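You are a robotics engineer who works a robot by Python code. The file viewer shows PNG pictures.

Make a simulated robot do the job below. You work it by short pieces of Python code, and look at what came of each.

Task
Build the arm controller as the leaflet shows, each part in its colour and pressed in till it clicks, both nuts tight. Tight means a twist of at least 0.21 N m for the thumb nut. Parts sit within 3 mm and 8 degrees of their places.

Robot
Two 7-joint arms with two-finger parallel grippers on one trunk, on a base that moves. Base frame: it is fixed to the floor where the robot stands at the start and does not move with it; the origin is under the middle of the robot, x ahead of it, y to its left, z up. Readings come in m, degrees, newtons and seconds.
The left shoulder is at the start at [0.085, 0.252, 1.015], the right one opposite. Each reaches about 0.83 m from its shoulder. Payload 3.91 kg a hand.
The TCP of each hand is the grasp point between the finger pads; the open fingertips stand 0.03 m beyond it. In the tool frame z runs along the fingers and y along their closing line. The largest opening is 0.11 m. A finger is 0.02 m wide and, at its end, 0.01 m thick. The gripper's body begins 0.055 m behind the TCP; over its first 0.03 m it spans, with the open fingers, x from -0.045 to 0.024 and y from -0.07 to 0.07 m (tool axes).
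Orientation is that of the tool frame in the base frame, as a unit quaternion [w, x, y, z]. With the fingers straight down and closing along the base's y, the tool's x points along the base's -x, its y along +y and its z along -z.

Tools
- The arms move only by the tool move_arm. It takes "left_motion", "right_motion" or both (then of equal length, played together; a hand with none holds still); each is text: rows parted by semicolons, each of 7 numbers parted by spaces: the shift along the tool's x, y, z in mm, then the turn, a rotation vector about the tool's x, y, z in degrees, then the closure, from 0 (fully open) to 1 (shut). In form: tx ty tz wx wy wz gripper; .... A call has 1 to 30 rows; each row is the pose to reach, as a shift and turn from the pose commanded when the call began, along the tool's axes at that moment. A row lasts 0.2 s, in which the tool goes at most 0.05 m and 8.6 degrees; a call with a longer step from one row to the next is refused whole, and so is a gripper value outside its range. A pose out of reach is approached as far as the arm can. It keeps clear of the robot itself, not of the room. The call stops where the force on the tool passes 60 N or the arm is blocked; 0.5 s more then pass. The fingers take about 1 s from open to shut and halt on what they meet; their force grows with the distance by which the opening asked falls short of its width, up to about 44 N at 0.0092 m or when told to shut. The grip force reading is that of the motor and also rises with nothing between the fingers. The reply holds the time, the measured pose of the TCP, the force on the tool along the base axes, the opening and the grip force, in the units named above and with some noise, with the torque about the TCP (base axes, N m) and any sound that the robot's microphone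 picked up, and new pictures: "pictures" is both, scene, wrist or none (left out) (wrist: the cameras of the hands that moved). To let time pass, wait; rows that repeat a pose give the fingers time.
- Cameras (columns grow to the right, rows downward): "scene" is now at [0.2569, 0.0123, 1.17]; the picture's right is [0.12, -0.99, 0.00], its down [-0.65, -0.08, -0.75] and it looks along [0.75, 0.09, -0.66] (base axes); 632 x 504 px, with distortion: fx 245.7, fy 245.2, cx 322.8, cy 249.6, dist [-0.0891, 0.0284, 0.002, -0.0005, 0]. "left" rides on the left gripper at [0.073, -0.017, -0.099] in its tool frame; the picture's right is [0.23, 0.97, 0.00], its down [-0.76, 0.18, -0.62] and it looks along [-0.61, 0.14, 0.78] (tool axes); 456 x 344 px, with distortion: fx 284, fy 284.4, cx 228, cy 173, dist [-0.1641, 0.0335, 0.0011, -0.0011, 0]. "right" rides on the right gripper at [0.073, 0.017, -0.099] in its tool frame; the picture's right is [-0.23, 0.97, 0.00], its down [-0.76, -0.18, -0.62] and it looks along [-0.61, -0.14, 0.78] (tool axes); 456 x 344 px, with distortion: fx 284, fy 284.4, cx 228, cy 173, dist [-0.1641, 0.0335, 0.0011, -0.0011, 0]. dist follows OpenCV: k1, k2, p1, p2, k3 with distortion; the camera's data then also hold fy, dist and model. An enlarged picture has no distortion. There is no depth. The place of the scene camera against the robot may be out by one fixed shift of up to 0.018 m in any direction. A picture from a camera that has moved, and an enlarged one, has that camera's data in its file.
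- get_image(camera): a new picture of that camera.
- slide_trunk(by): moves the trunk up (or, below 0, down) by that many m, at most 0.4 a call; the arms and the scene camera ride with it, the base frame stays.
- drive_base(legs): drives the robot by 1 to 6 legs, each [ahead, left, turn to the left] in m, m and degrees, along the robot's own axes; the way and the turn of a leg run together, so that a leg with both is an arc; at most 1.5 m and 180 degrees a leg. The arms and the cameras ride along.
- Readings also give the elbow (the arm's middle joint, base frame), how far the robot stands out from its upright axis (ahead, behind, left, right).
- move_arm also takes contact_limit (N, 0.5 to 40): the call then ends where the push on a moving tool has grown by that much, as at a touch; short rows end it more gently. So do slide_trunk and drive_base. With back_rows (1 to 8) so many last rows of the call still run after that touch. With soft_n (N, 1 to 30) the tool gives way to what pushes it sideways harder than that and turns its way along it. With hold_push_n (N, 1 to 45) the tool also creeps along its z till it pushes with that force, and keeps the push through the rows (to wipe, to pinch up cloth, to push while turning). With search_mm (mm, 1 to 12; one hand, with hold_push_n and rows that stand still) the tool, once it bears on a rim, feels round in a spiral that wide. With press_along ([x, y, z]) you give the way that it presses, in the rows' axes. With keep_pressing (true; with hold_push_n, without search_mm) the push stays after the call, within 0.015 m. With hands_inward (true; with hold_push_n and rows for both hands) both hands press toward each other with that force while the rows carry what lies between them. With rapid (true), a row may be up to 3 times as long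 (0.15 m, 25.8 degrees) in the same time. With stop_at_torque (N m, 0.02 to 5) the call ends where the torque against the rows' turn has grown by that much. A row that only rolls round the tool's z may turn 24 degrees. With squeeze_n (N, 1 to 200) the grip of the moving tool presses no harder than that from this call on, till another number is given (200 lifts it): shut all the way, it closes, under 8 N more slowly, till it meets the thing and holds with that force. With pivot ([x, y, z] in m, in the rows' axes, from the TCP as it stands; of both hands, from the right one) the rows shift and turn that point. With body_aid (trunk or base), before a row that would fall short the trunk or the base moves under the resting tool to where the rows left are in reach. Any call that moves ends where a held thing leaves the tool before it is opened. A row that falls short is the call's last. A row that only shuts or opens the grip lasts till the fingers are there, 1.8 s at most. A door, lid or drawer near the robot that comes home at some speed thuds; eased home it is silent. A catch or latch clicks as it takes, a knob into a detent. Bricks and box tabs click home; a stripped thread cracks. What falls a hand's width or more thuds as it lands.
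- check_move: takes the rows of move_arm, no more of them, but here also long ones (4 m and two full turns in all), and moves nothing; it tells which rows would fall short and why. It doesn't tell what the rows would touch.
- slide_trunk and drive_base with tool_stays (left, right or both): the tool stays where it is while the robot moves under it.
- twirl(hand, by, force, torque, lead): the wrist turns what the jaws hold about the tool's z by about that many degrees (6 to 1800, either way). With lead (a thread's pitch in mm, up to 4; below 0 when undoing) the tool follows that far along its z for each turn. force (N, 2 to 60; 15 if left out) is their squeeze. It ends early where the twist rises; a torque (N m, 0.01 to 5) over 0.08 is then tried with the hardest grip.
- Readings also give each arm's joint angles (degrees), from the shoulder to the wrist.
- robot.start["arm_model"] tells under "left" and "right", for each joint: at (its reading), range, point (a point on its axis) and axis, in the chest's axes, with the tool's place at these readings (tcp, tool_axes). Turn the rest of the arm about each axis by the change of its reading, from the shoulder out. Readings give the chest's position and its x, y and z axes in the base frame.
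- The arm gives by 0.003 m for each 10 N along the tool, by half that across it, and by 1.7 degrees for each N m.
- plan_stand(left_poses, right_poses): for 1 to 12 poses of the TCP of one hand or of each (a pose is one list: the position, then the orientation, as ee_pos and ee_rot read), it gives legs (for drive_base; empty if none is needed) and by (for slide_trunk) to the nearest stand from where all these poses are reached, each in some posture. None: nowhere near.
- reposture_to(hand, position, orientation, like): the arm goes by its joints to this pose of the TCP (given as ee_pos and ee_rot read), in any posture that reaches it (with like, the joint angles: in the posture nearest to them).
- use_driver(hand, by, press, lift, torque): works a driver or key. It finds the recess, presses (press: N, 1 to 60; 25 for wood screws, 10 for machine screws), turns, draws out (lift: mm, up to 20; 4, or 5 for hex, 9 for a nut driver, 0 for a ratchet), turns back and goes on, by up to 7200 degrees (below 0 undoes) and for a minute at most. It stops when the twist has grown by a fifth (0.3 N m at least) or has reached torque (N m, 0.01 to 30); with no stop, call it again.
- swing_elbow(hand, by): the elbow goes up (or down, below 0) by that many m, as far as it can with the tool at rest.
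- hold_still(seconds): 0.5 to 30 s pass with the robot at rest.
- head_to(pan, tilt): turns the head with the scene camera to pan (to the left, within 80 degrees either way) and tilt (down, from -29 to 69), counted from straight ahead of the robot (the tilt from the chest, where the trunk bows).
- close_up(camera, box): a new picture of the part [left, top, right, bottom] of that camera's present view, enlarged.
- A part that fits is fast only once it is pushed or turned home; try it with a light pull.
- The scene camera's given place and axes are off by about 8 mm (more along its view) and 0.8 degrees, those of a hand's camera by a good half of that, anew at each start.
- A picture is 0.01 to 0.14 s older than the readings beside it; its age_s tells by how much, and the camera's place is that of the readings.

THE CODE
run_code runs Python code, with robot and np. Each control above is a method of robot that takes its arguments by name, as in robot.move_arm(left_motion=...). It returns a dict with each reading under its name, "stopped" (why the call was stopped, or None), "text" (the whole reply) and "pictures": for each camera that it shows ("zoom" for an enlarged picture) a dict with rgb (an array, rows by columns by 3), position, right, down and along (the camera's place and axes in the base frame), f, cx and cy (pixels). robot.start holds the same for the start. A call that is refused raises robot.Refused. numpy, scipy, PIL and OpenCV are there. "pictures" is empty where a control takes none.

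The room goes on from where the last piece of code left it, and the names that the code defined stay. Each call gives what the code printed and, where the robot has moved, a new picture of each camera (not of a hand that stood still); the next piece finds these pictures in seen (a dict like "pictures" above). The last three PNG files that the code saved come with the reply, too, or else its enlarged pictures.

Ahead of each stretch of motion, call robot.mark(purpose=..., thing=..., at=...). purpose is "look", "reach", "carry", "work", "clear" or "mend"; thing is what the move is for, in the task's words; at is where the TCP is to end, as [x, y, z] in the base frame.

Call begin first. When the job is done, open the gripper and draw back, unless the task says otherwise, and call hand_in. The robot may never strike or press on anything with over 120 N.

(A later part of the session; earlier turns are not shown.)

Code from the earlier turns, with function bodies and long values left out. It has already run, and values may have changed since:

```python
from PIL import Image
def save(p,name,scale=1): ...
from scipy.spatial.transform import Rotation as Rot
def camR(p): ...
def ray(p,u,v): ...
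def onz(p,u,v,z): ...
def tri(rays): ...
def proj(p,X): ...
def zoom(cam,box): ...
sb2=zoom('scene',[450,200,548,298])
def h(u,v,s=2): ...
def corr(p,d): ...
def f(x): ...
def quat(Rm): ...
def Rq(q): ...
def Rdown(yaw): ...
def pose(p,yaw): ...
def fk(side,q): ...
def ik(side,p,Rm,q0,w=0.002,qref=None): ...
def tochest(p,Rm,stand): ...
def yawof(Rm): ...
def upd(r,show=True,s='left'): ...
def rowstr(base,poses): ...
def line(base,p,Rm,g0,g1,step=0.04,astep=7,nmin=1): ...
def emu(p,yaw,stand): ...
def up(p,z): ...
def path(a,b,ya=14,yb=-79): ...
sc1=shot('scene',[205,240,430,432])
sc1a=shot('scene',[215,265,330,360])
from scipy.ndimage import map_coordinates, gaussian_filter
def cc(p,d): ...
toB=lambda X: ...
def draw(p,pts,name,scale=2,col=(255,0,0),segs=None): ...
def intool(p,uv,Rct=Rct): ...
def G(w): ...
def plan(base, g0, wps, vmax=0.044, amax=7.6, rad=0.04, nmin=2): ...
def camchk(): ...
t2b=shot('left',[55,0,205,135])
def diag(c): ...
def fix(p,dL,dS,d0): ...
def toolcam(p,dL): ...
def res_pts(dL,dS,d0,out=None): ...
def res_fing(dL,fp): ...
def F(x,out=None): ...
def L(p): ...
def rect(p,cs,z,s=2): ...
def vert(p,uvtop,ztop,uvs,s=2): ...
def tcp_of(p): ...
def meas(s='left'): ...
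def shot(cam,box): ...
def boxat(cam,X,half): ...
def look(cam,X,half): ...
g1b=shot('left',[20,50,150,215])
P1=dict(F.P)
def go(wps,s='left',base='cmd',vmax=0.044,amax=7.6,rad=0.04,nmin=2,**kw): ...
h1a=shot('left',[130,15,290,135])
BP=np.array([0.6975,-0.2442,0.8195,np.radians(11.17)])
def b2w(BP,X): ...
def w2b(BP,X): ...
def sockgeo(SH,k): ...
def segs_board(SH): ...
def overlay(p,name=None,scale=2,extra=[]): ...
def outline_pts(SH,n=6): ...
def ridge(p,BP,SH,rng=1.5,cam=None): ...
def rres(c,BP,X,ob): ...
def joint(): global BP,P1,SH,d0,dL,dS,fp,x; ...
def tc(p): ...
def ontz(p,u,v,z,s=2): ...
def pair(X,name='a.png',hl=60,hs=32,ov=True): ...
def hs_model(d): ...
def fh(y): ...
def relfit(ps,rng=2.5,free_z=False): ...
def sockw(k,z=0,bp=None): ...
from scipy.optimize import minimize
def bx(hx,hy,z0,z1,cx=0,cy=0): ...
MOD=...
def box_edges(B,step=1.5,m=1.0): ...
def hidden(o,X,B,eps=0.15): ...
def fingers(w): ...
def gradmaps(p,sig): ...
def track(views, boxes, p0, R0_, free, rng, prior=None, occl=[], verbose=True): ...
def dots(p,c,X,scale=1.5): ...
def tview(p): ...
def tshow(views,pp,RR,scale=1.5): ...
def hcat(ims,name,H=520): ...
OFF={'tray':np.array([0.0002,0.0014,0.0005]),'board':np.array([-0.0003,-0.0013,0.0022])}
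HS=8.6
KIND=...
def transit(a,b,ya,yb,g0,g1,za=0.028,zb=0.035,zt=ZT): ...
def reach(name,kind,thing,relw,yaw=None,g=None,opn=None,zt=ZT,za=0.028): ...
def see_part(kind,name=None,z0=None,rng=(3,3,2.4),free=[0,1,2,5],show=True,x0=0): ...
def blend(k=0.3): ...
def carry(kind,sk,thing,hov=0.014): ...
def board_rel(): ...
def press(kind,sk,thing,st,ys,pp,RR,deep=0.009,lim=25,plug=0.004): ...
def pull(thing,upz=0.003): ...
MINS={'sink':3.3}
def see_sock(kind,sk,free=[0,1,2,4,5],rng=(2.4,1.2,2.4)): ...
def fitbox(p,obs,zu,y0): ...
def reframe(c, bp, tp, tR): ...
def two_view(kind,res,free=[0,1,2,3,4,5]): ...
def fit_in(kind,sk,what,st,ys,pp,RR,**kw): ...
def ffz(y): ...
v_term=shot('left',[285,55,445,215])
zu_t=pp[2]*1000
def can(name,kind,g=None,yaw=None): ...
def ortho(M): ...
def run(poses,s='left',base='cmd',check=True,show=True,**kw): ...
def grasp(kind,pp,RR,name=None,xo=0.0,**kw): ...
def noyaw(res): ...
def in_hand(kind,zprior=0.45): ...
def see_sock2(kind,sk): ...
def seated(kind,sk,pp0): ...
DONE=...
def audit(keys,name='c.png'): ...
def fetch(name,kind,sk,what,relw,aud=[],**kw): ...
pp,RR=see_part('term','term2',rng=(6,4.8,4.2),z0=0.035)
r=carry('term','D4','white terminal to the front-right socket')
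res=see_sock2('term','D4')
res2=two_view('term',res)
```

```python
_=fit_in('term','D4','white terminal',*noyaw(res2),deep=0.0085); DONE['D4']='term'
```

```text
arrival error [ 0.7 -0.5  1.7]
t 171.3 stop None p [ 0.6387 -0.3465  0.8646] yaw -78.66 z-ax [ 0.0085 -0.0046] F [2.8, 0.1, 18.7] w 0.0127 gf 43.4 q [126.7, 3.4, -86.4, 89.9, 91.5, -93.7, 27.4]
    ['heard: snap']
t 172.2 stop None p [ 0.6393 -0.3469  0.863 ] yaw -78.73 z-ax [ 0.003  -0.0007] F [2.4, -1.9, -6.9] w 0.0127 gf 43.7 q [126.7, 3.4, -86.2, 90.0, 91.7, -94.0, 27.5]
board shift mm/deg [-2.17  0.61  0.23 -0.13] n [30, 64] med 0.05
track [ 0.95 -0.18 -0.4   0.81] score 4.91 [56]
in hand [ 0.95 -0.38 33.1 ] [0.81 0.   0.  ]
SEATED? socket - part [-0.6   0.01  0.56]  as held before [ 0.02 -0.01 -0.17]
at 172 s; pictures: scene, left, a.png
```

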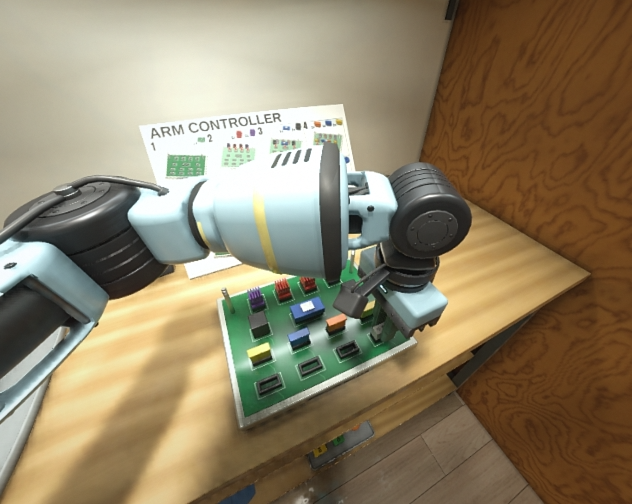

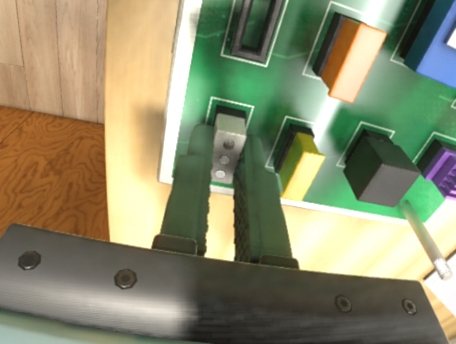

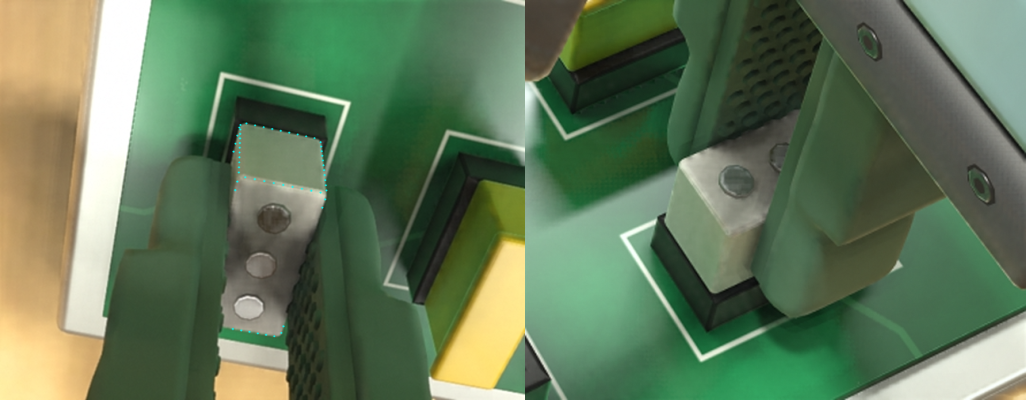

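```python
MINS['term']=3.2
def biased(res): st,ys,pp,RR=res; return st,ys,pp+[-0.0005,0,0.0005],RR
res=fetch('term1','term','D3','second white terminal',0.022)
```

```text
every row is in reach
released 0.022 [0.2, -0.3, 0.6] []
t 178.0 stop None p [0.5567 0.3457 0.8487] yaw 15.39 z-ax [-0.0026 -0.0012] F [0.2, -0.7, 0.6] w 0.0337 gf 0.0 q [118.4, 138.5, -84.0, 131.2, 95.0, -88.3, 27.7]
meas-cmd [ 0.6  0.5 -2.3] [-0.07  0.15 -0.01]
track [ 1.58  3.75 -0.67  0.51] score 3.96 [117]
part in tool [ 1.58  3.75 34.83] [0.   0.   0.51]
tray offset seen [-0.55  1.18  1.67]
tray arrival error [ 0.6 -1.2 -1.7]
t 179.1 stop None p [0.5533 0.3504 0.8497] yaw 14.88 z-ax [-0.0027 -0.0027] F [0.5, -0.8, 0.3] w 0.0126 gf 44.6 q [118.4, 139.3, -84.1, 131.0, 95.0, -88.2, 26.2]
t 183.6 stop None p [ 0.6262 -0.2824  0.8824] yaw -78.93 z-ax [-0.0007 -0.0036] F [-0.2, -0.6, -0.2] w 0.0126 gf 43.6 q [128.0, 13.5, -84.1, 105.4, 94.8, -95.3, 32.9]
meas-cmd [-2.4  4.1  2.8] [-0.21  0.04 -0.21]
board shift mm/deg [ 0.14 -0.08 -0.01 -0.16] n [89] med 0.036
board shift mm/deg [-0.84  0.83  1.4  -0.18] n [46, 106] med 0.086
track [-0.17 -0.19  0.15  0.24] score 5.38 [56]
in hand [-0.17 -0.39 33.65] [0.24 0.   0.  ]
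socket in tool [-5.23  1.53 51.89] yaw err 0.03 socket-part [-5.05  1.91 18.24]
at 184 s; pictures: scene, left, t.png, a.png
```

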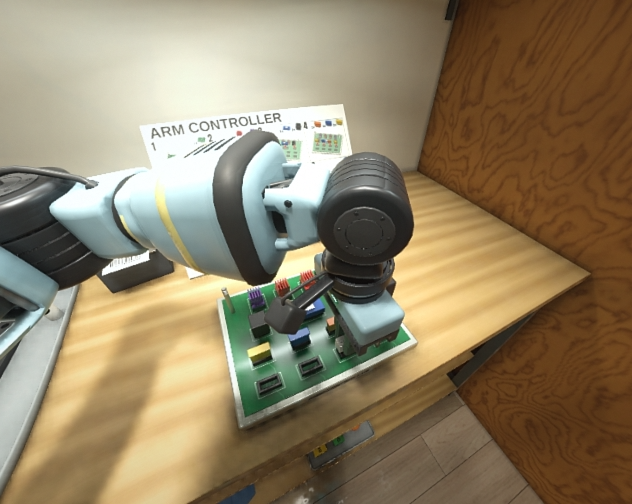

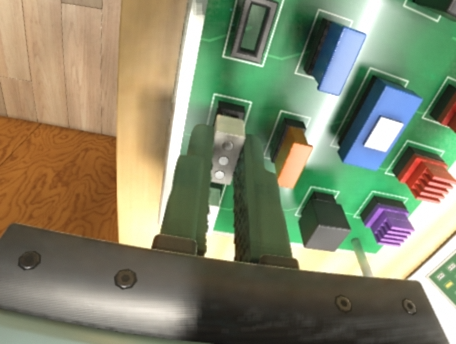

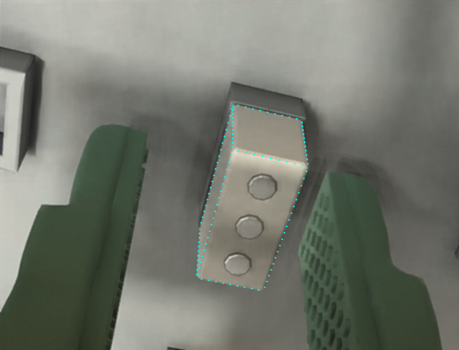

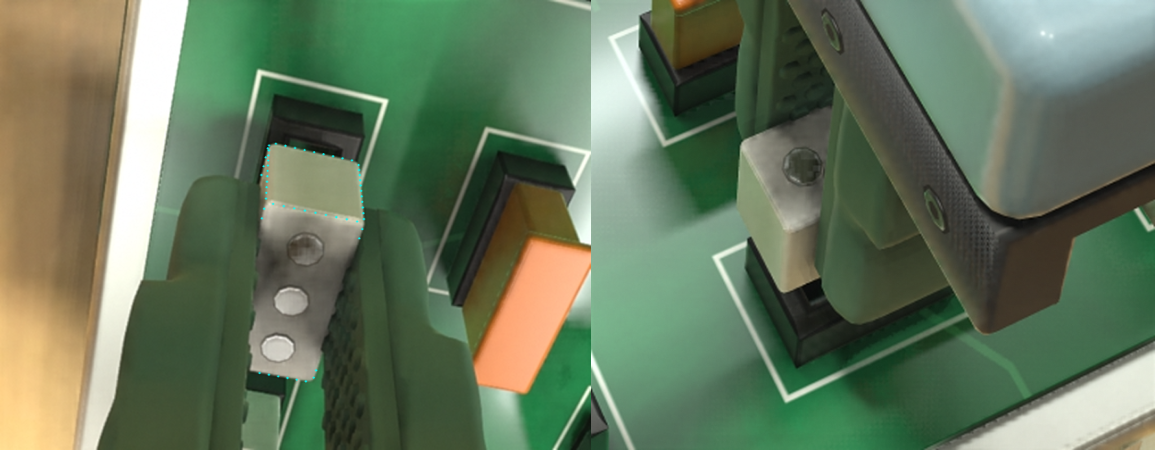

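```python
res2=two_view('term',biased(res)); assert np.abs(res2[2]-biased(res)[2]).max()<0.0012
_=fit_in('term','D3','white terminal',*noyaw(res2),deep=0.0085); DONE['D3']='term'
```

```text
track [-0.   -0.11  0.2  -0.18 -1.23  0.9 ] score 4.72 [55, 47]
two views: part in tool [-0.67 -0.49 34.35] [ 0.06 -1.23  0.9 ] socket-part [-4.55  2.02 17.54]
arrival error [-1.5  2.9  1.4]
t 185.6 stop None p [ 0.6284 -0.2866  0.8637] yaw -78.83 z-ax [-0.0016 -0.0028] F [-2.3, 3.1, 24.0] w 0.0126 gf 43.9 q [126.2, 12.9, -85.4, 104.2, 92.6, -94.3, 32.1]
    ['heard: snap']
t 186.5 stop None p [ 0.6284 -0.2866  0.8639] yaw -78.81 z-ax [-0.0037 -0.0014] F [0.3, -0.9, -5.5] w 0.0126 gf 43.8 q [127.3, 13.0, -86.1, 104.4, 93.6, -93.5, 32.3]
board shift mm/deg [-1.54  1.61 -0.12 -0.12] n [44, 103] med 0.059
track [-0.33 -0.17  0.38  0.34] score 5.05 [56]
in hand [-0.33 -0.37 33.88] [0.34 0.   0.  ]
SEATED? socket - part [0.22 0.14 0.98]  as held before [0.56 0.26 0.5 ]
at 187 s; pictures: scene, left, a.png
```

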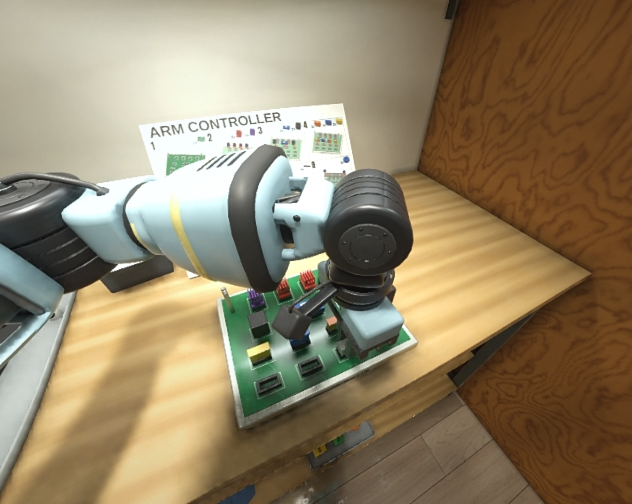

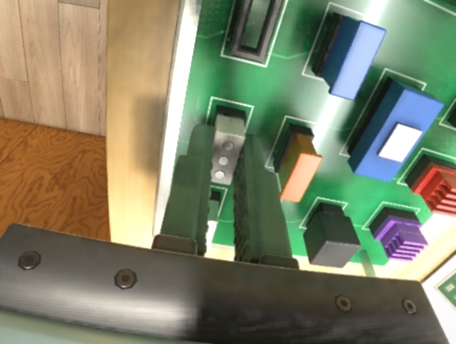

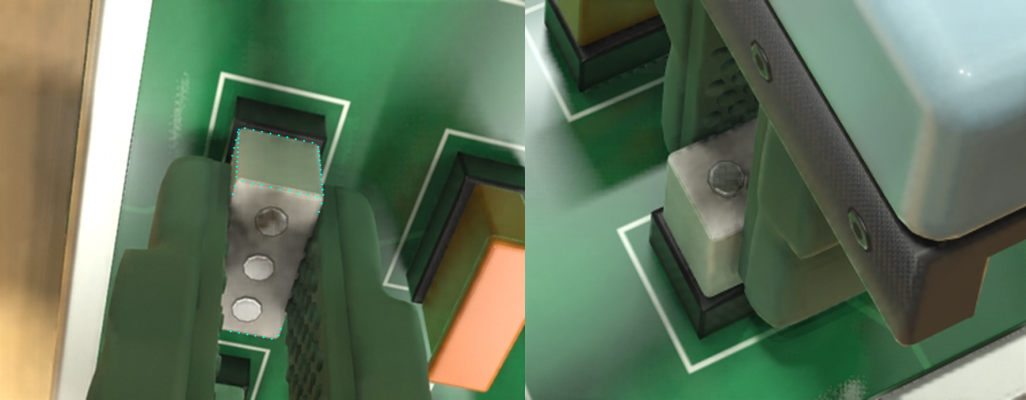

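```python
OFF['tray']=np.array([0.001,-0.002,0.003]); OFF['board']=np.array([0,0.001,0.002])
res=fetch('term3','term','D2','third white terminal',0.022,aud=['C4','D4','D3','B3'])
```

```text
every row is in reach
released 0.0218 [-0.2, 0.0, 0.8] []
t 192.6 stop None p [0.7536 0.4618 0.8508] yaw 15.53 z-ax [0.0008 0.0012] F [-1.2, 0.7, -0.5] w 0.0337 gf 0.0 q [125.4, 103.1, -85.8, 78.6, 89.0, -94.5, 10.4]
meas-cmd [-3.7  0.7 -0.2] [ 0.07 -0.04  0.13]
board shift mm/deg [ 0.21 -0.04  0.03 -0.16] n [217] med 0.04
C4 off (tool axes, z down) [ 0.25  0.2  -0.39] [-0.4 -0.3 -0.1] 4.1
D4 off (tool axes, z down) [ 0.23  0.05 -0.12] [-0.8 -1.  -0. ] 4.3
D3 off (tool axes, z down) [-0.42 -0.23 -0.78] [-1.  -0.6  0.1] 4.0
B3 off (tool axes, z down) [-0.33 -0.14 -0.62] [-0.3  0.1 -0.1] 3.6
track [-2.81  2.04  2.35  0.85] score 4.17 [117]
part in tool [-2.81  2.04 37.85] [0.   0.   0.85]
tray offset seen [ 3.18  0.73 -1.34]
tray arrival error [-3.2 -0.7  1.3]
t 193.7 stop None p [0.7581 0.4644 0.8462] yaw 14.44 z-ax [ 0.0015 -0.0002] F [-0.5, 0.5, 0.2] w 0.0128 gf 44.1 q [125.0, 102.5, -86.3, 77.3, 89.2, -93.7, 8.7]
t 198.4 stop None p [ 0.6221 -0.2267  0.8773] yaw -78.78 z-ax [ 0.0007 -0.0009] F [-0.2, 0.2, 0.2] w 0.0126 gf 44.3 q [127.5, 22.4, -83.5, 116.3, 95.6, -95.7, 35.0]
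meas-cmd [ 4.2  1.9 -1.4] [-0.05 -0.04 -0.06]
board shift mm/deg [ 0.25 -0.05  0.02 -0.18] n [83] med 0.023
board shift mm/deg [-1.2   1.12 -0.02 -0.17] n [44, 92] med 0.078
track [ 1.47 -0.15 -0.99  0.78] score 4.84 [56]
in hand [ 1.47 -0.35 32.51] [0.78 0.   0.  ]
socket in tool [-0.41 -5.6  48.15] yaw err -0.11 socket-part [-1.88 -5.25 15.64]
at 198 s; pictures: scene, left, c.png, t.png, a.png
```

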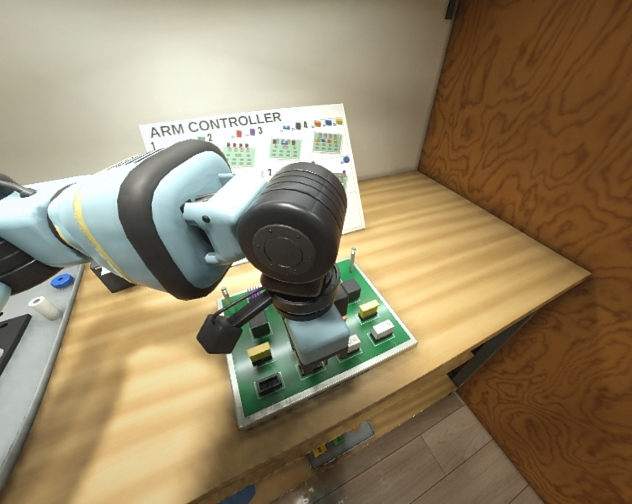

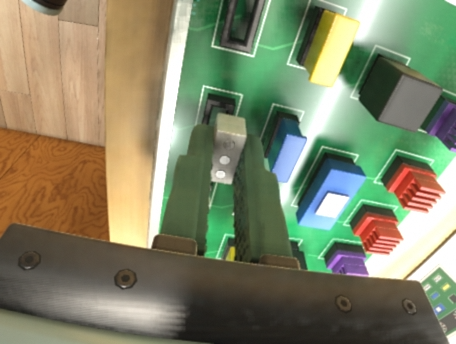

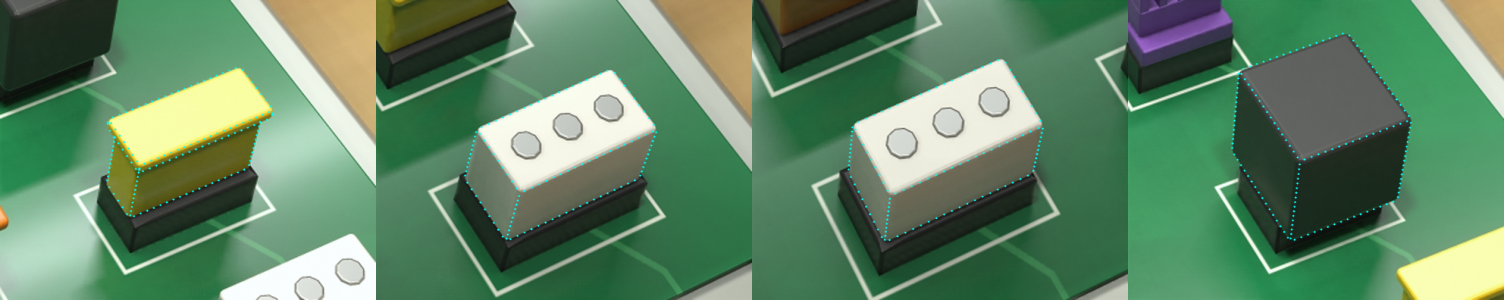

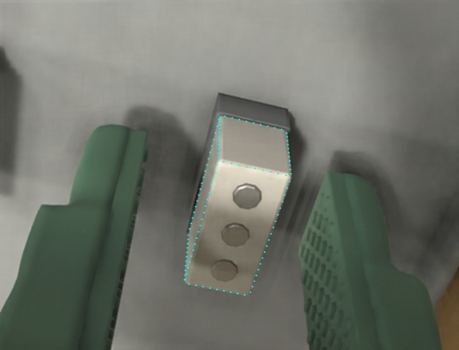

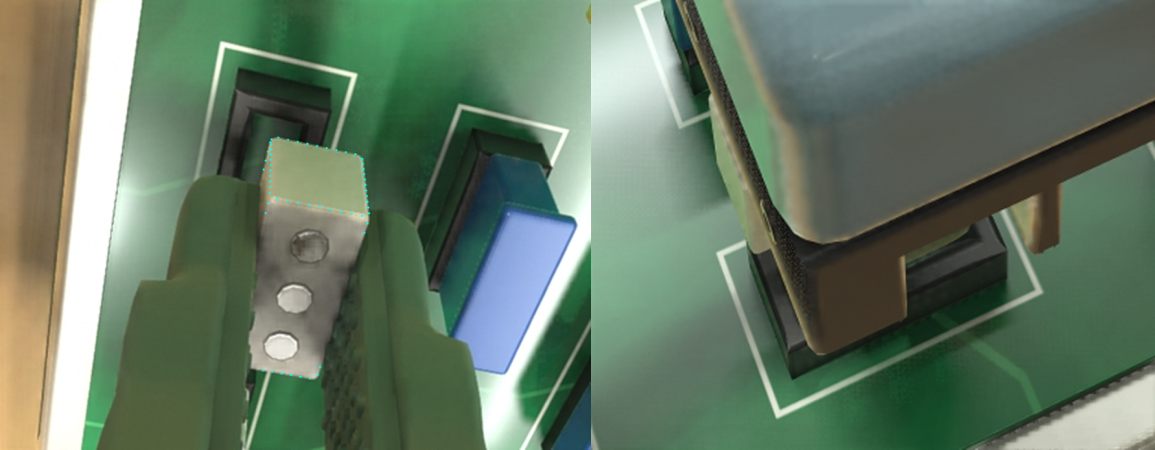

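```python
_=fit_in('term','D2','white terminal',*noyaw(biased(res)),deep=0.008); DONE['D2']='term'
```

```text
arrival error [ 5.4  0.5 -1.4]
t 200.4 stop None p [ 0.6161 -0.2303  0.8609] yaw -78.48 z-ax [ 0.0132 -0.0059] F [6.9, 2.6, 19.0] w 0.0126 gf 43.7 q [126.8, 21.7, -85.4, 117.3, 93.3, -94.0, 36.8]
    ['heard: snap']
t 201.3 stop None p [ 0.6168 -0.2302  0.8628] yaw -78.56 z-ax [0.01   0.0005] F [5.9, 0.7, -3.8] w 0.0126 gf 44.1 q [126.8, 21.7, -85.3, 117.3, 93.6, -94.2, 36.8]
board shift mm/deg [-1.33  0.4   1.01 -0.12] n [33, 83] med 0.081
track [ 1.54 -0.08 -0.98  0.85] score 4.78 [56]
in hand [ 1.54 -0.28 32.52] [0.85 0.   0.  ]
SEATED? socket - part [-0.25  0.01  0.1 ]  as held before [ 0.32  0.07 -0.39]
at 201 s; pictures: scene, left, a.png
```

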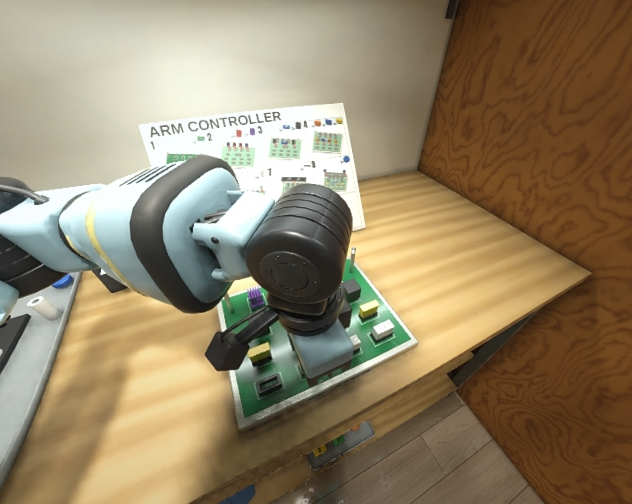

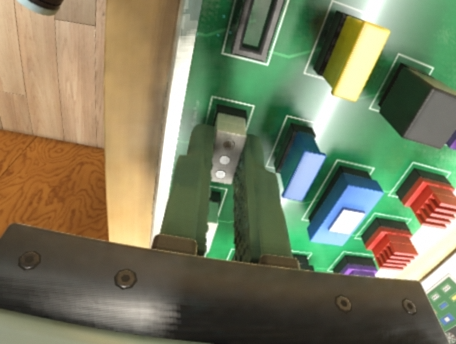

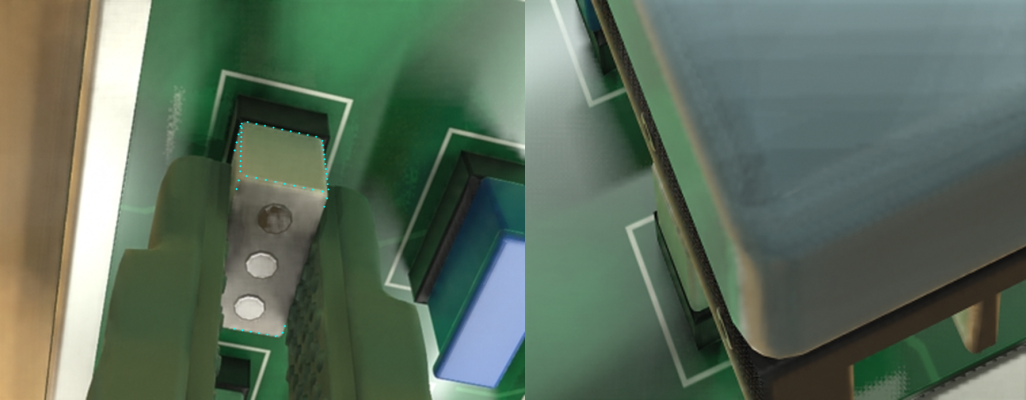

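```python
OFF['tray']=np.array([0.003,-0.001,0.003]); OFF['board']=np.array([-0.001,0.001,0.003])
res=fetch('term4','term','D1','last white terminal',0.023,aud=['D2','A1','B2'])
```

```text
every row is in reach
released 0.0224 [0.1, -0.8, 0.1] []
t 207.1 stop None p [0.7718 0.4031 0.8503] yaw 15.33 z-ax [-0.004  0.002] F [0.1, 0.1, 0.4] w 0.0336 gf 0.0 q [125.0, 100.9, -86.1, 86.8, 89.6, -94.3, 20.7]
meas-cmd [-2.3 -0.9 -0.7] [ 0.12  0.23 -0.07]
board shift mm/deg [-0.15 -0.06  0.01 -0.11] n [213] med 0.038
D2 off (tool axes, z down) [ 0.57 -0.33 -1.07] [-1.4  0.3 -0.3] 4.2
A1 off (tool axes, z down) [ 0.09  0.   -1.01] [-1.3  0.1 -0.2] 4.2
B2 off (tool axes, z down) [-0.49  0.23  0.06] [0.2 0.2 0.4] 3.7
track [-0.95  2.85  0.62  0.65] score 4.01 [117]
part in tool [-0.95  2.85 36.12] [0.   0.   0.65]
tray offset seen [3.11 2.02 0.38]
tray arrival error [-3.1 -2.  -0.4]
t 208.3 stop None p [0.7716 0.407  0.8466] yaw 14.75 z-ax [0.0057 0.0024] F [-0.1, -0.1, 0.2] w 0.0127 gf 43.6 q [124.9, 101.2, -86.4, 86.5, 89.8, -93.3, 19.6]
t 212.6 stop None p [ 0.6023 -0.1676  0.8775] yaw -78.86 z-ax [0.0012 0.001 ] F [0.6, 1.2, -0.7] w 0.0127 gf 43.8 q [126.8, 31.4, -81.9, 128.7, 97.0, -96.2, 38.5]
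meas-cmd [-2.9  2.  -2.2] [ 0.06 -0.07 -0.14]
board shift mm/deg [-0.11 -0.05  0.03 -0.11] n [125] med 0.028
board shift mm/deg [-2.11  0.64 -0.13 -0.1 ] n [29, 55] med 0.036
track [ 0.71 -0.18 -0.75  0.43] score 5.46 [56]
in hand [ 0.71 -0.38 32.75] [0.43 0.   0.  ]
socket in tool [-2.55  1.37 48.45] yaw err 0.04 socket-part [-3.26  1.76 15.71]
at 213 s; pictures: scene, left, c.png, t.png, a.png
```

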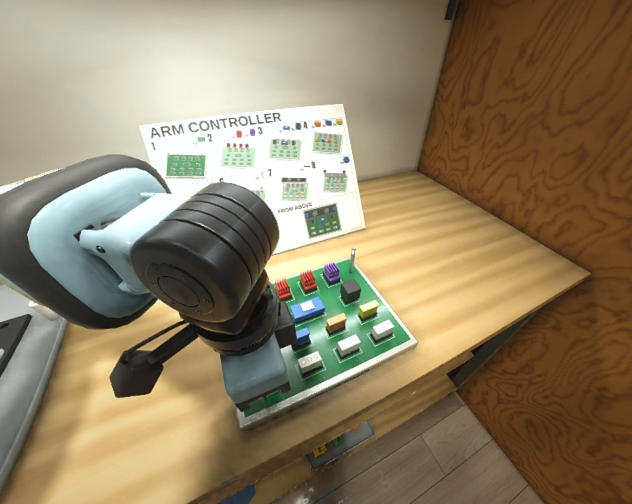

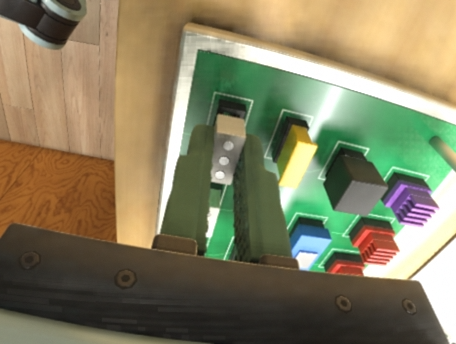

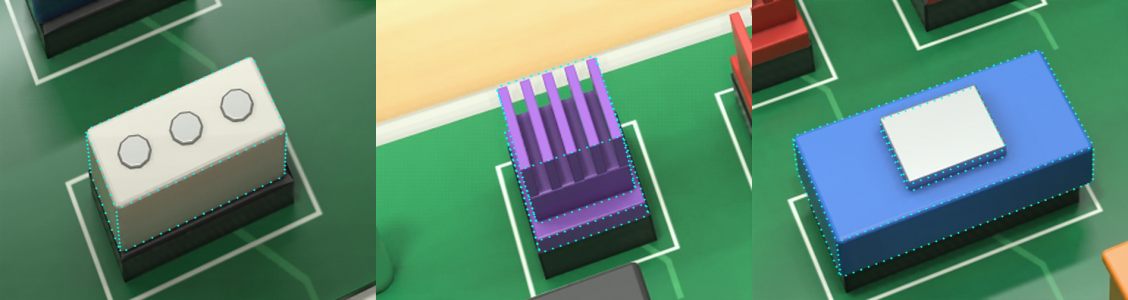

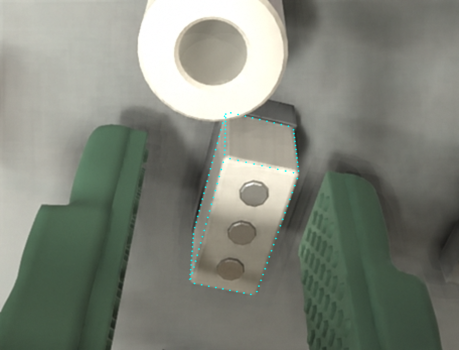

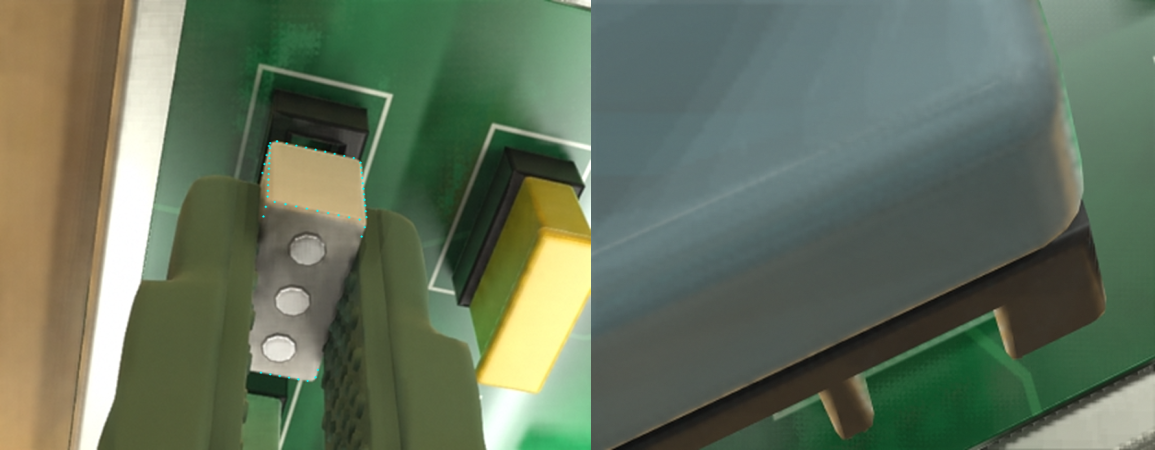

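```python
_=fit_in('term','D1','white terminal',*noyaw(biased(res)),deep=0.008); DONE['D1']='term'
```

```text
arrival error [-0.9  1.2 -2. ]
t 214.6 stop None p [ 0.6058 -0.1709  0.8636] yaw -78.84 z-ax [ 0.0011 -0.0047] F [-2.4, -0.2, 14.4] w 0.0127 gf 43.8 q [124.9, 31.4, -83.1, 128.3, 94.3, -95.2, 37.7]
    ['heard: snap']
t 215.5 stop None p [ 0.6064 -0.17    0.8628] yaw -78.76 z-ax [-0.0019  0.0029] F [-1.0, 1.3, -8.1] w 0.0127 gf 43.8 q [125.1, 31.4, -83.0, 128.2, 94.8, -95.6, 37.8]
board shift mm/deg [-0.7   0.91 -0.96 -0.39] n [25, 49] med 0.031
track [ 0.61 -0.11 -0.62  0.34] score 5.15 [56]
in hand [ 0.61 -0.31 32.88] [0.34 0.   0.  ]
SEATED? socket - part [0.23 0.09 1.78]  as held before [0.62 0.17 1.41]
at 216 s; pictures: scene, left, a.png
```

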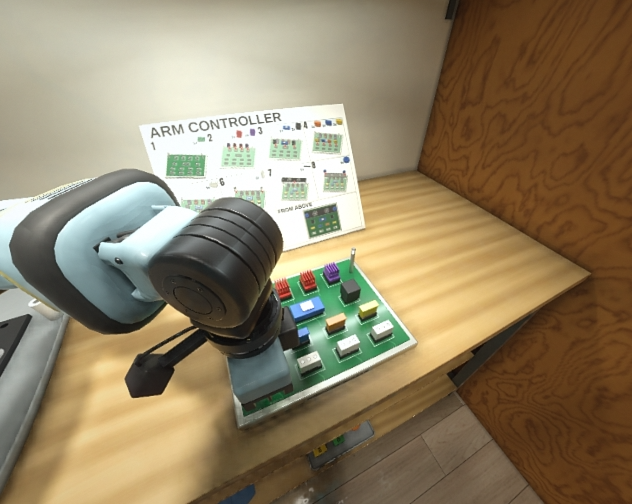

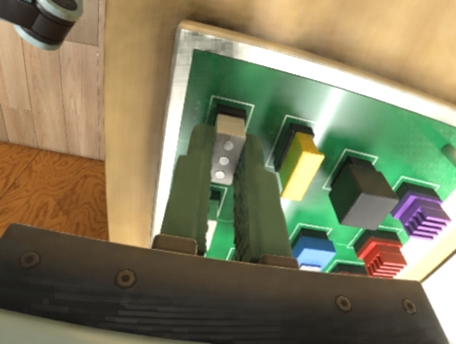

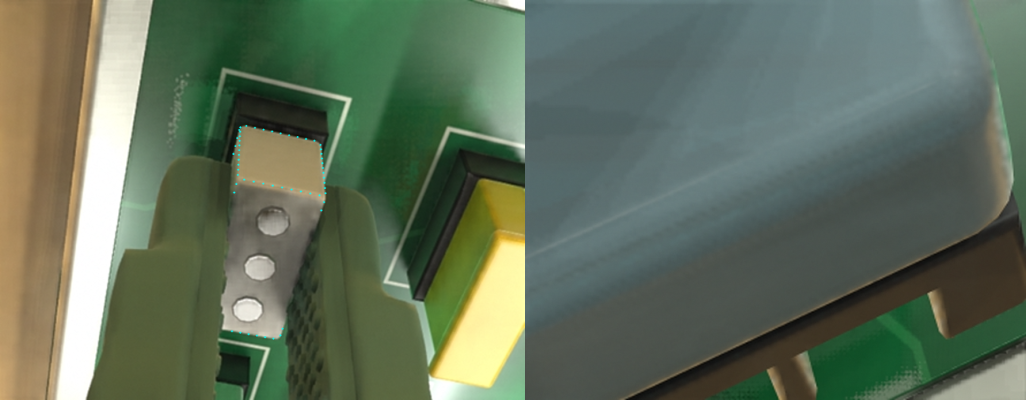

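```python
X,e=tri([ray(L(sc1a),*h(130,246)),ray(L(h1a),*h(649,240))]); print('stud1 top',w2b(BP,X),e)
X,e=tri([ray(L(sc1a),*h(130,246)),(b2w(BP,[66,115,0])[0],np.array([0,0,1.]))]); print(w2b(BP,X),e)
X,e=tri([ray(L(sb2),*h(577,100)),ray(L(sc1),*h(813,43))]); print('stud2 top',w2b(BP,X),e)
c=L(h1a); zt_=0.882
print('stud top flat d',np.linalg.norm(onz(c,*h(617,240),zt_)-onz(c,*h(682,240),zt_)),'outer d',np.linalg.norm(onz(c,*h(607,228),zt_-.002)-onz(c,*h(691,232),zt_-.002)))
def circ(c,uvs,z,s=2):
    X=np.array([onz(c,*h(u,v,s),z) for u,v in uvs])[:,:2]; A=np.c_[2*X,np.ones(len(X))]; k=np.linalg.lstsq(A,(X**2).sum(1),rcond=None)[0]
    return np.round(k[:2]*1000,1),round(float(np.sqrt(k[2]+k[0]**2+k[1]**2)*2000),1)
zs_=(zu_t-37)/1000
print('spacer outer',circ(tc(v_term),[(305,325),(330,265),(390,220),(450,211),(500,232),(516,275),(490,335),(430,382),(370,394),(320,370)],zs_))
print('spacer inner',circ(tc(v_term),[(358,320),(375,283),(420,263),(455,275),(460,305),(435,337),(395,351),(368,343)],zs_))
for zb in (zu_t+7,zu_t+8.5,zu_t+10): print('spacer bottom',zb-zu_t,circ(tc(v_term),[(203,170),(205,135),(230,92),(270,71),(310,68)],zb/1000))
print('nut outer',circ(L(t2b),[(131,22),(172,98),(250,143),(310,122),(332,50),(315,0)],.8208),'inner',circ(L(t2b),[(202,28),(212,5),(235,5),(255,35),(247,58),(222,60)],.8208))
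print('bar hole',circ(L(g1b),[(404,200),(420,178),(450,178),(480,218),(465,243),(430,240)],.8150))
print('bar corners',[onz(L(g1b),*h(u,v),.815)-P1['h1'] for u,v in [(208,57),(646,161)]])
save(look('scene',[0.87,0.225,0.82],25),'a.png'); save(look('scene',sockw('A4',0)+[0.008,-0.042,0.05],12),'b.png')
```

```text
stud1 top [[ 65.9898 114.9856  61.5634]] [0.00012722461715582864, 0.00012722461715586772]
[[ 66.0085 114.9351  61.6192]] [6.547681373169923e-05, 6.54768137317098e-05]
stud2 top [[  65.6915 -114.5999   61.7431]] [5.3125261973390176e-05, 5.312526197319406e-05]
stud top flat d 0.006301329320896125 outer d 0.008240078771840107
spacer outer (array([43.4, 45.5]), 19.7)
spacer inner (array([43.3, 45.7]), 9.7)
spacer bottom 7.0 (array([44. , 45.1]), 18.8)
spacer bottom 8.5 (array([43.6, 45.7]), 19.0)
spacer bottom 10.0 (array([43.3, 46.4]), 19.2)
nut outer (array([570.3, 153.4]), 32.5) inner (array([570.5, 153.1]), 8.6)
bar hole (array([580. , 211.1]), 9.3)
bar corners [array([-0.0058, -0.0267, -0.0004]), array([-0.0186,  0.021 , -0.0004])]
at 216 s; pictures: a.png, b.png
```

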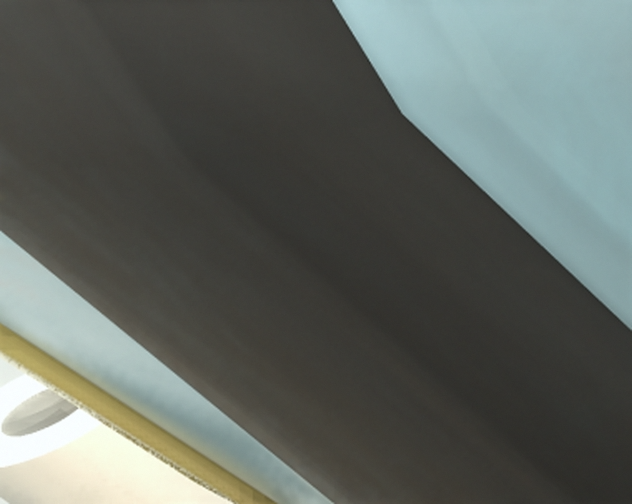

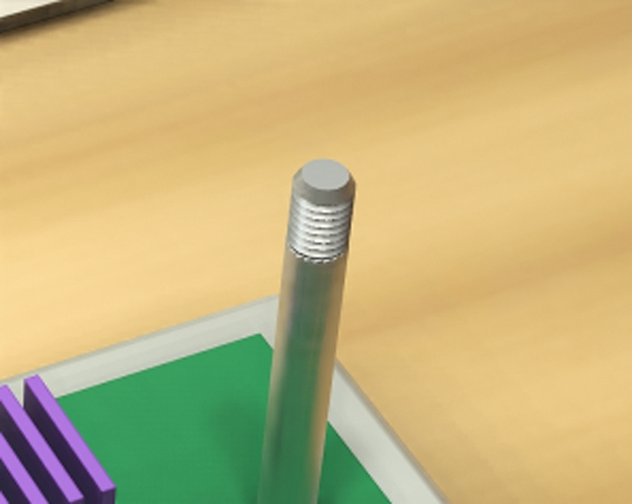

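```python
def circle(r,z,n=48,keep=None):
    a_=np.arange(n)*2*np.pi/n; X=np.c_[r*np.cos(a_),r*np.sin(a_),np.full(n,z)]; T_=np.c_[-np.sin(a_),np.cos(a_),np.zeros(n)]
    if keep is not None: m=keep(X); X,T_=X[m],T_[m]
    return X,T_
def cyl_gen(r,H,ri,bottom=True):
    def gen(o):
        d=np.hypot(o[0],o[1]); ph=np.arctan2(o[1],o[0]); al=np.arccos(min(.999,r/d)); out=[circle(r,-H+0.3)]
        if ri: out.append(circle(ri,-H+0.2,32))
        if bottom: out.append(circle(r,-0.3,48,lambda X:(X[:,0]*o[0]+X[:,1]*o[1])/r>r+3))
        for s_ in (-1,1):
            zz=np.arange(-H+2,-1.5,1.5); out.append((np.c_[np.full(len(zz),r*np.cos(ph+s_*al)),np.full(len(zz),r*np.sin(ph+s_*al)),zz],np.tile([0,0,1.],(len(zz),1))))
        return map(np.concatenate,zip(*out))
    return gen
import itertools
def track2(views,gen,p0,R0_,free,rng,prior=None,verbose=True,step=0.6):
    V=[]
    for p,c,(tp,tR),w in views:
        o=R0_.T@(c['position']-p0)*1000; EX,ET=gen(o); vis=np.ones(len(EX),bool)
        Xt=((p0+EX@R0_.T/1000)-tp)@tR*1000; ot=tR.T@(c['position']-tp)*1000
        for B in fingers(w)+[np.array([[-45,-70,-130],[24,70,-50.]])]: vis&=~hidden(ot,Xt,B,-0.3)
        uv=proj(c,p0+EX@R0_.T/1000); H,W=p['rgb'].shape[:2]; vis&=(uv[:,0]>5)&(uv[:,0]<W-5)&(uv[:,1]>5)&(uv[:,1]<H-5)
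        d=proj(c,p0+(EX+ET*.2)@R0_.T/1000)-uv; d/=np.linalg.norm(d,axis=1)[:,None]; pxmm=c['f']/np.linalg.norm(o)
        V.append((c,EX[vis],np.c_[-d[vis,1],d[vis,0]],[gradmaps(p,max(0.9,s_*pxmm)) for s_ in (0.45,0.16)]))
    def pose_(v):
        d=np.zeros(6);d[free]=v; return p0+R0_@d[:3]/1000,R0_@Rot.from_rotvec(np.radians(d[3:])).as_matrix()
    def score(v,lv):
        pp,RR=pose_(v); tot=0;n=0
        for c,X,N,GM in V:
            if len(X)==0: continue
            uv=proj(c,pp+X@RR.T/1000); gx,gy=GM[lv]; co=[uv[:,1],uv[:,0]]
            g2=sum((map_coordinates(gx[k],co,order=1,mode='nearest')*N[:,0]+map_coordinates(gy[k],co,order=1,mode='nearest')*N[:,1])**2 for k in range(3))
            tot+=(g2**.25).sum();n+=len(X)
        return tot/n-(0 if prior is None else 0.02*((np.array(v)/np.array(prior))**2).sum())
    grid=list(itertools.product(*[np.arange(-r_,r_+1e-6,step) if r_>0 else [0.] for r_ in rng]))
    sc_=np.array([score(v,0) for v in grid]); best=None
    for i in np.argsort(-sc_)[:3]:
        v=np.array(grid[i])
        for lv,st_ in ((0,.5),(1,.25)):
            v=minimize(lambda v_:-score(v_,lv),v,method='Nelder-Mead',options=dict(initial_simplex=np.vstack([v,v+np.eye(len(v))*st_]),xatol=.02,fatol=1e-4)).x
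        if best is None or score(v,1)>best[0]: best=(score(v,1),v)
    pp,RR=pose_(best[1]); track.V=V; track.score=best[0]
    if verbose: print('track',np.round(best[1],2),'score %.2f'%best[0],[len(v_[1]) for v_ in V],'->',np.round(pp*1000,2),np.round(np.degrees(Rot.from_matrix(RR).as_rotvec()),2))
    return pp,RR
SP=cyl_gen(9.75,45,4.8); ZF=0.8063
KIND['sp']=dict(zg=.050,open=.040,w=.0195)
OFF['tray']=np.array([0.002,0.0,0.002])
g=up(P1['sp1'],ZF+.050)+OFF['tray']; assert can('sp1','sp',g=g)
r=reach('sp1','sp','first white spacer in the tray',0.023,g=g); blend()
audit(['D1','A2','A3','A4'])
p=shot('left',[135,60,325,235]); vs=[tview(p)]; pp,RR=track2(vs,SP,np.array([0,0,.052]),np.eye(3),[0,1,2],[6,5.4,4.2]); hcat(tshow(vs,pp,RR),'a.png')
```

```text
every row is in reach
released 0.0227 [-0.3, 0.7, -0.8] []
t 220.7 stop None p [0.7375 0.381  0.8608] yaw 15.41 z-ax [-0.      0.0007] F [0.2, -0.3, -0.6] w 0.0396 gf 0.2 q [125.4, 106.6, -84.9, 97.7, 90.6, -95.6, 26.1]
meas-cmd [0.2 0.5 2.5] [0.04 0.   0.01]
board shift mm/deg [ 0.53  0.54  0.   -0.43] n [215] med 0.034
D1 off (tool axes, z down) [-0.42 -0.58 -2.92] [-1.   0.  -0.3] 4.7
A2 off (tool axes, z down) [-0.04  0.1  -0.53] [-0.8  0.1 -0.1] 3.8
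A3 off (tool axes, z down) [-0.15  0.12 -0.4 ] [-0.6 -0.2 -0.2] 3.7
A4 off (tool axes, z down) [-0.27  0.08 -0.32] [-0.6 -0.4  0.2] 3.6
track [2.92 0.94 0.79] score 3.62 [158] -> [ 2.92  0.94 52.79] [0. 0. 0.]
at 221 s; pictures: scene, left, c.png, a.png
```

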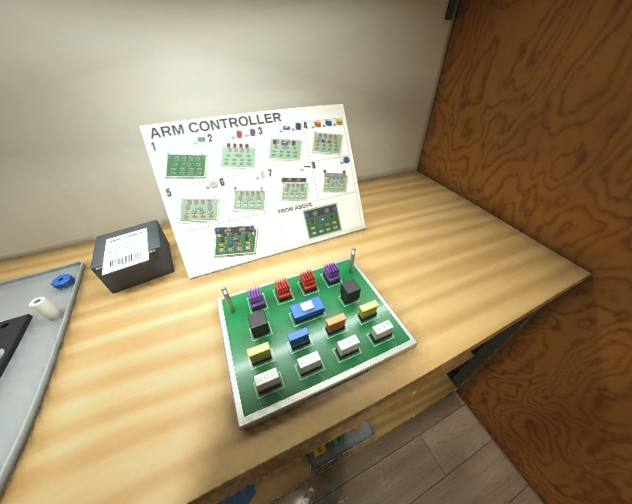

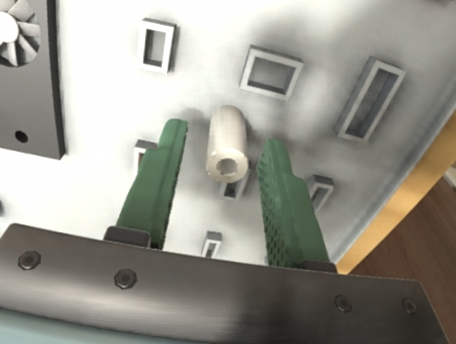

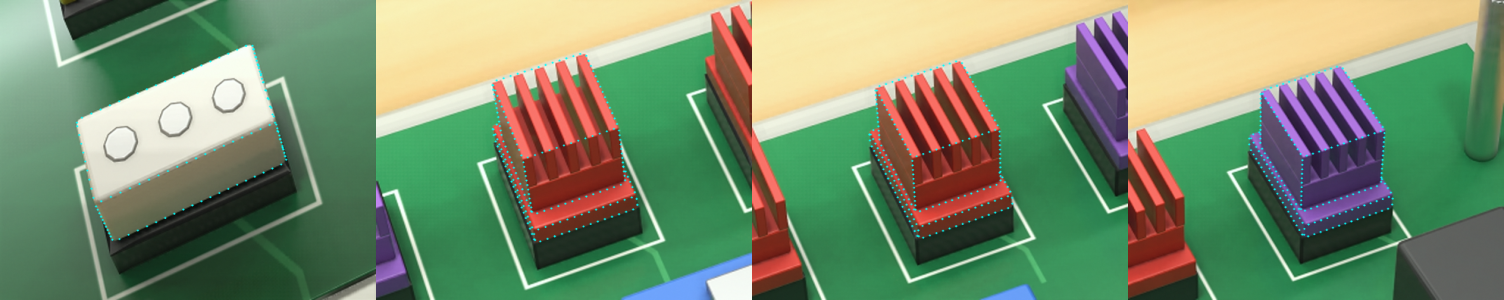

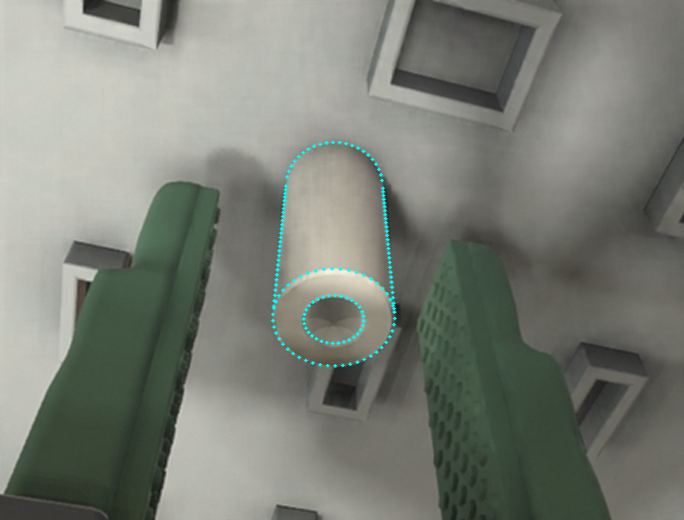

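```python
sp_res=(pp,RR)
bps=relfit([shot('scene',[225,250,425,425])]); 
ims=[]
for k in ['D1','D2','D3','D4']:
    b=look('scene',sockw(k,15),20); S=sockw(k,HS,bps); Rp=Rdown(np.degrees(bps[3])-90)
    EX,ET=box_edges(MOD['term'][0]); o=Rp.T@(L(b)['position']-S)*1000; vis=~hidden(o,EX,MOD['term'][0])
    ims.append(dots(b,L(b),S+EX[vis]@Rp.T/1000,1.2))
Image.fromarray(np.vstack([np.hstack(ims[:2]),np.hstack(ims[2:])])).save('b.png')
```

```text
board shift mm/deg [ 0.53  0.54  0.   -0.43] n [215] med 0.035
at 221 s; pictures: b.png
```

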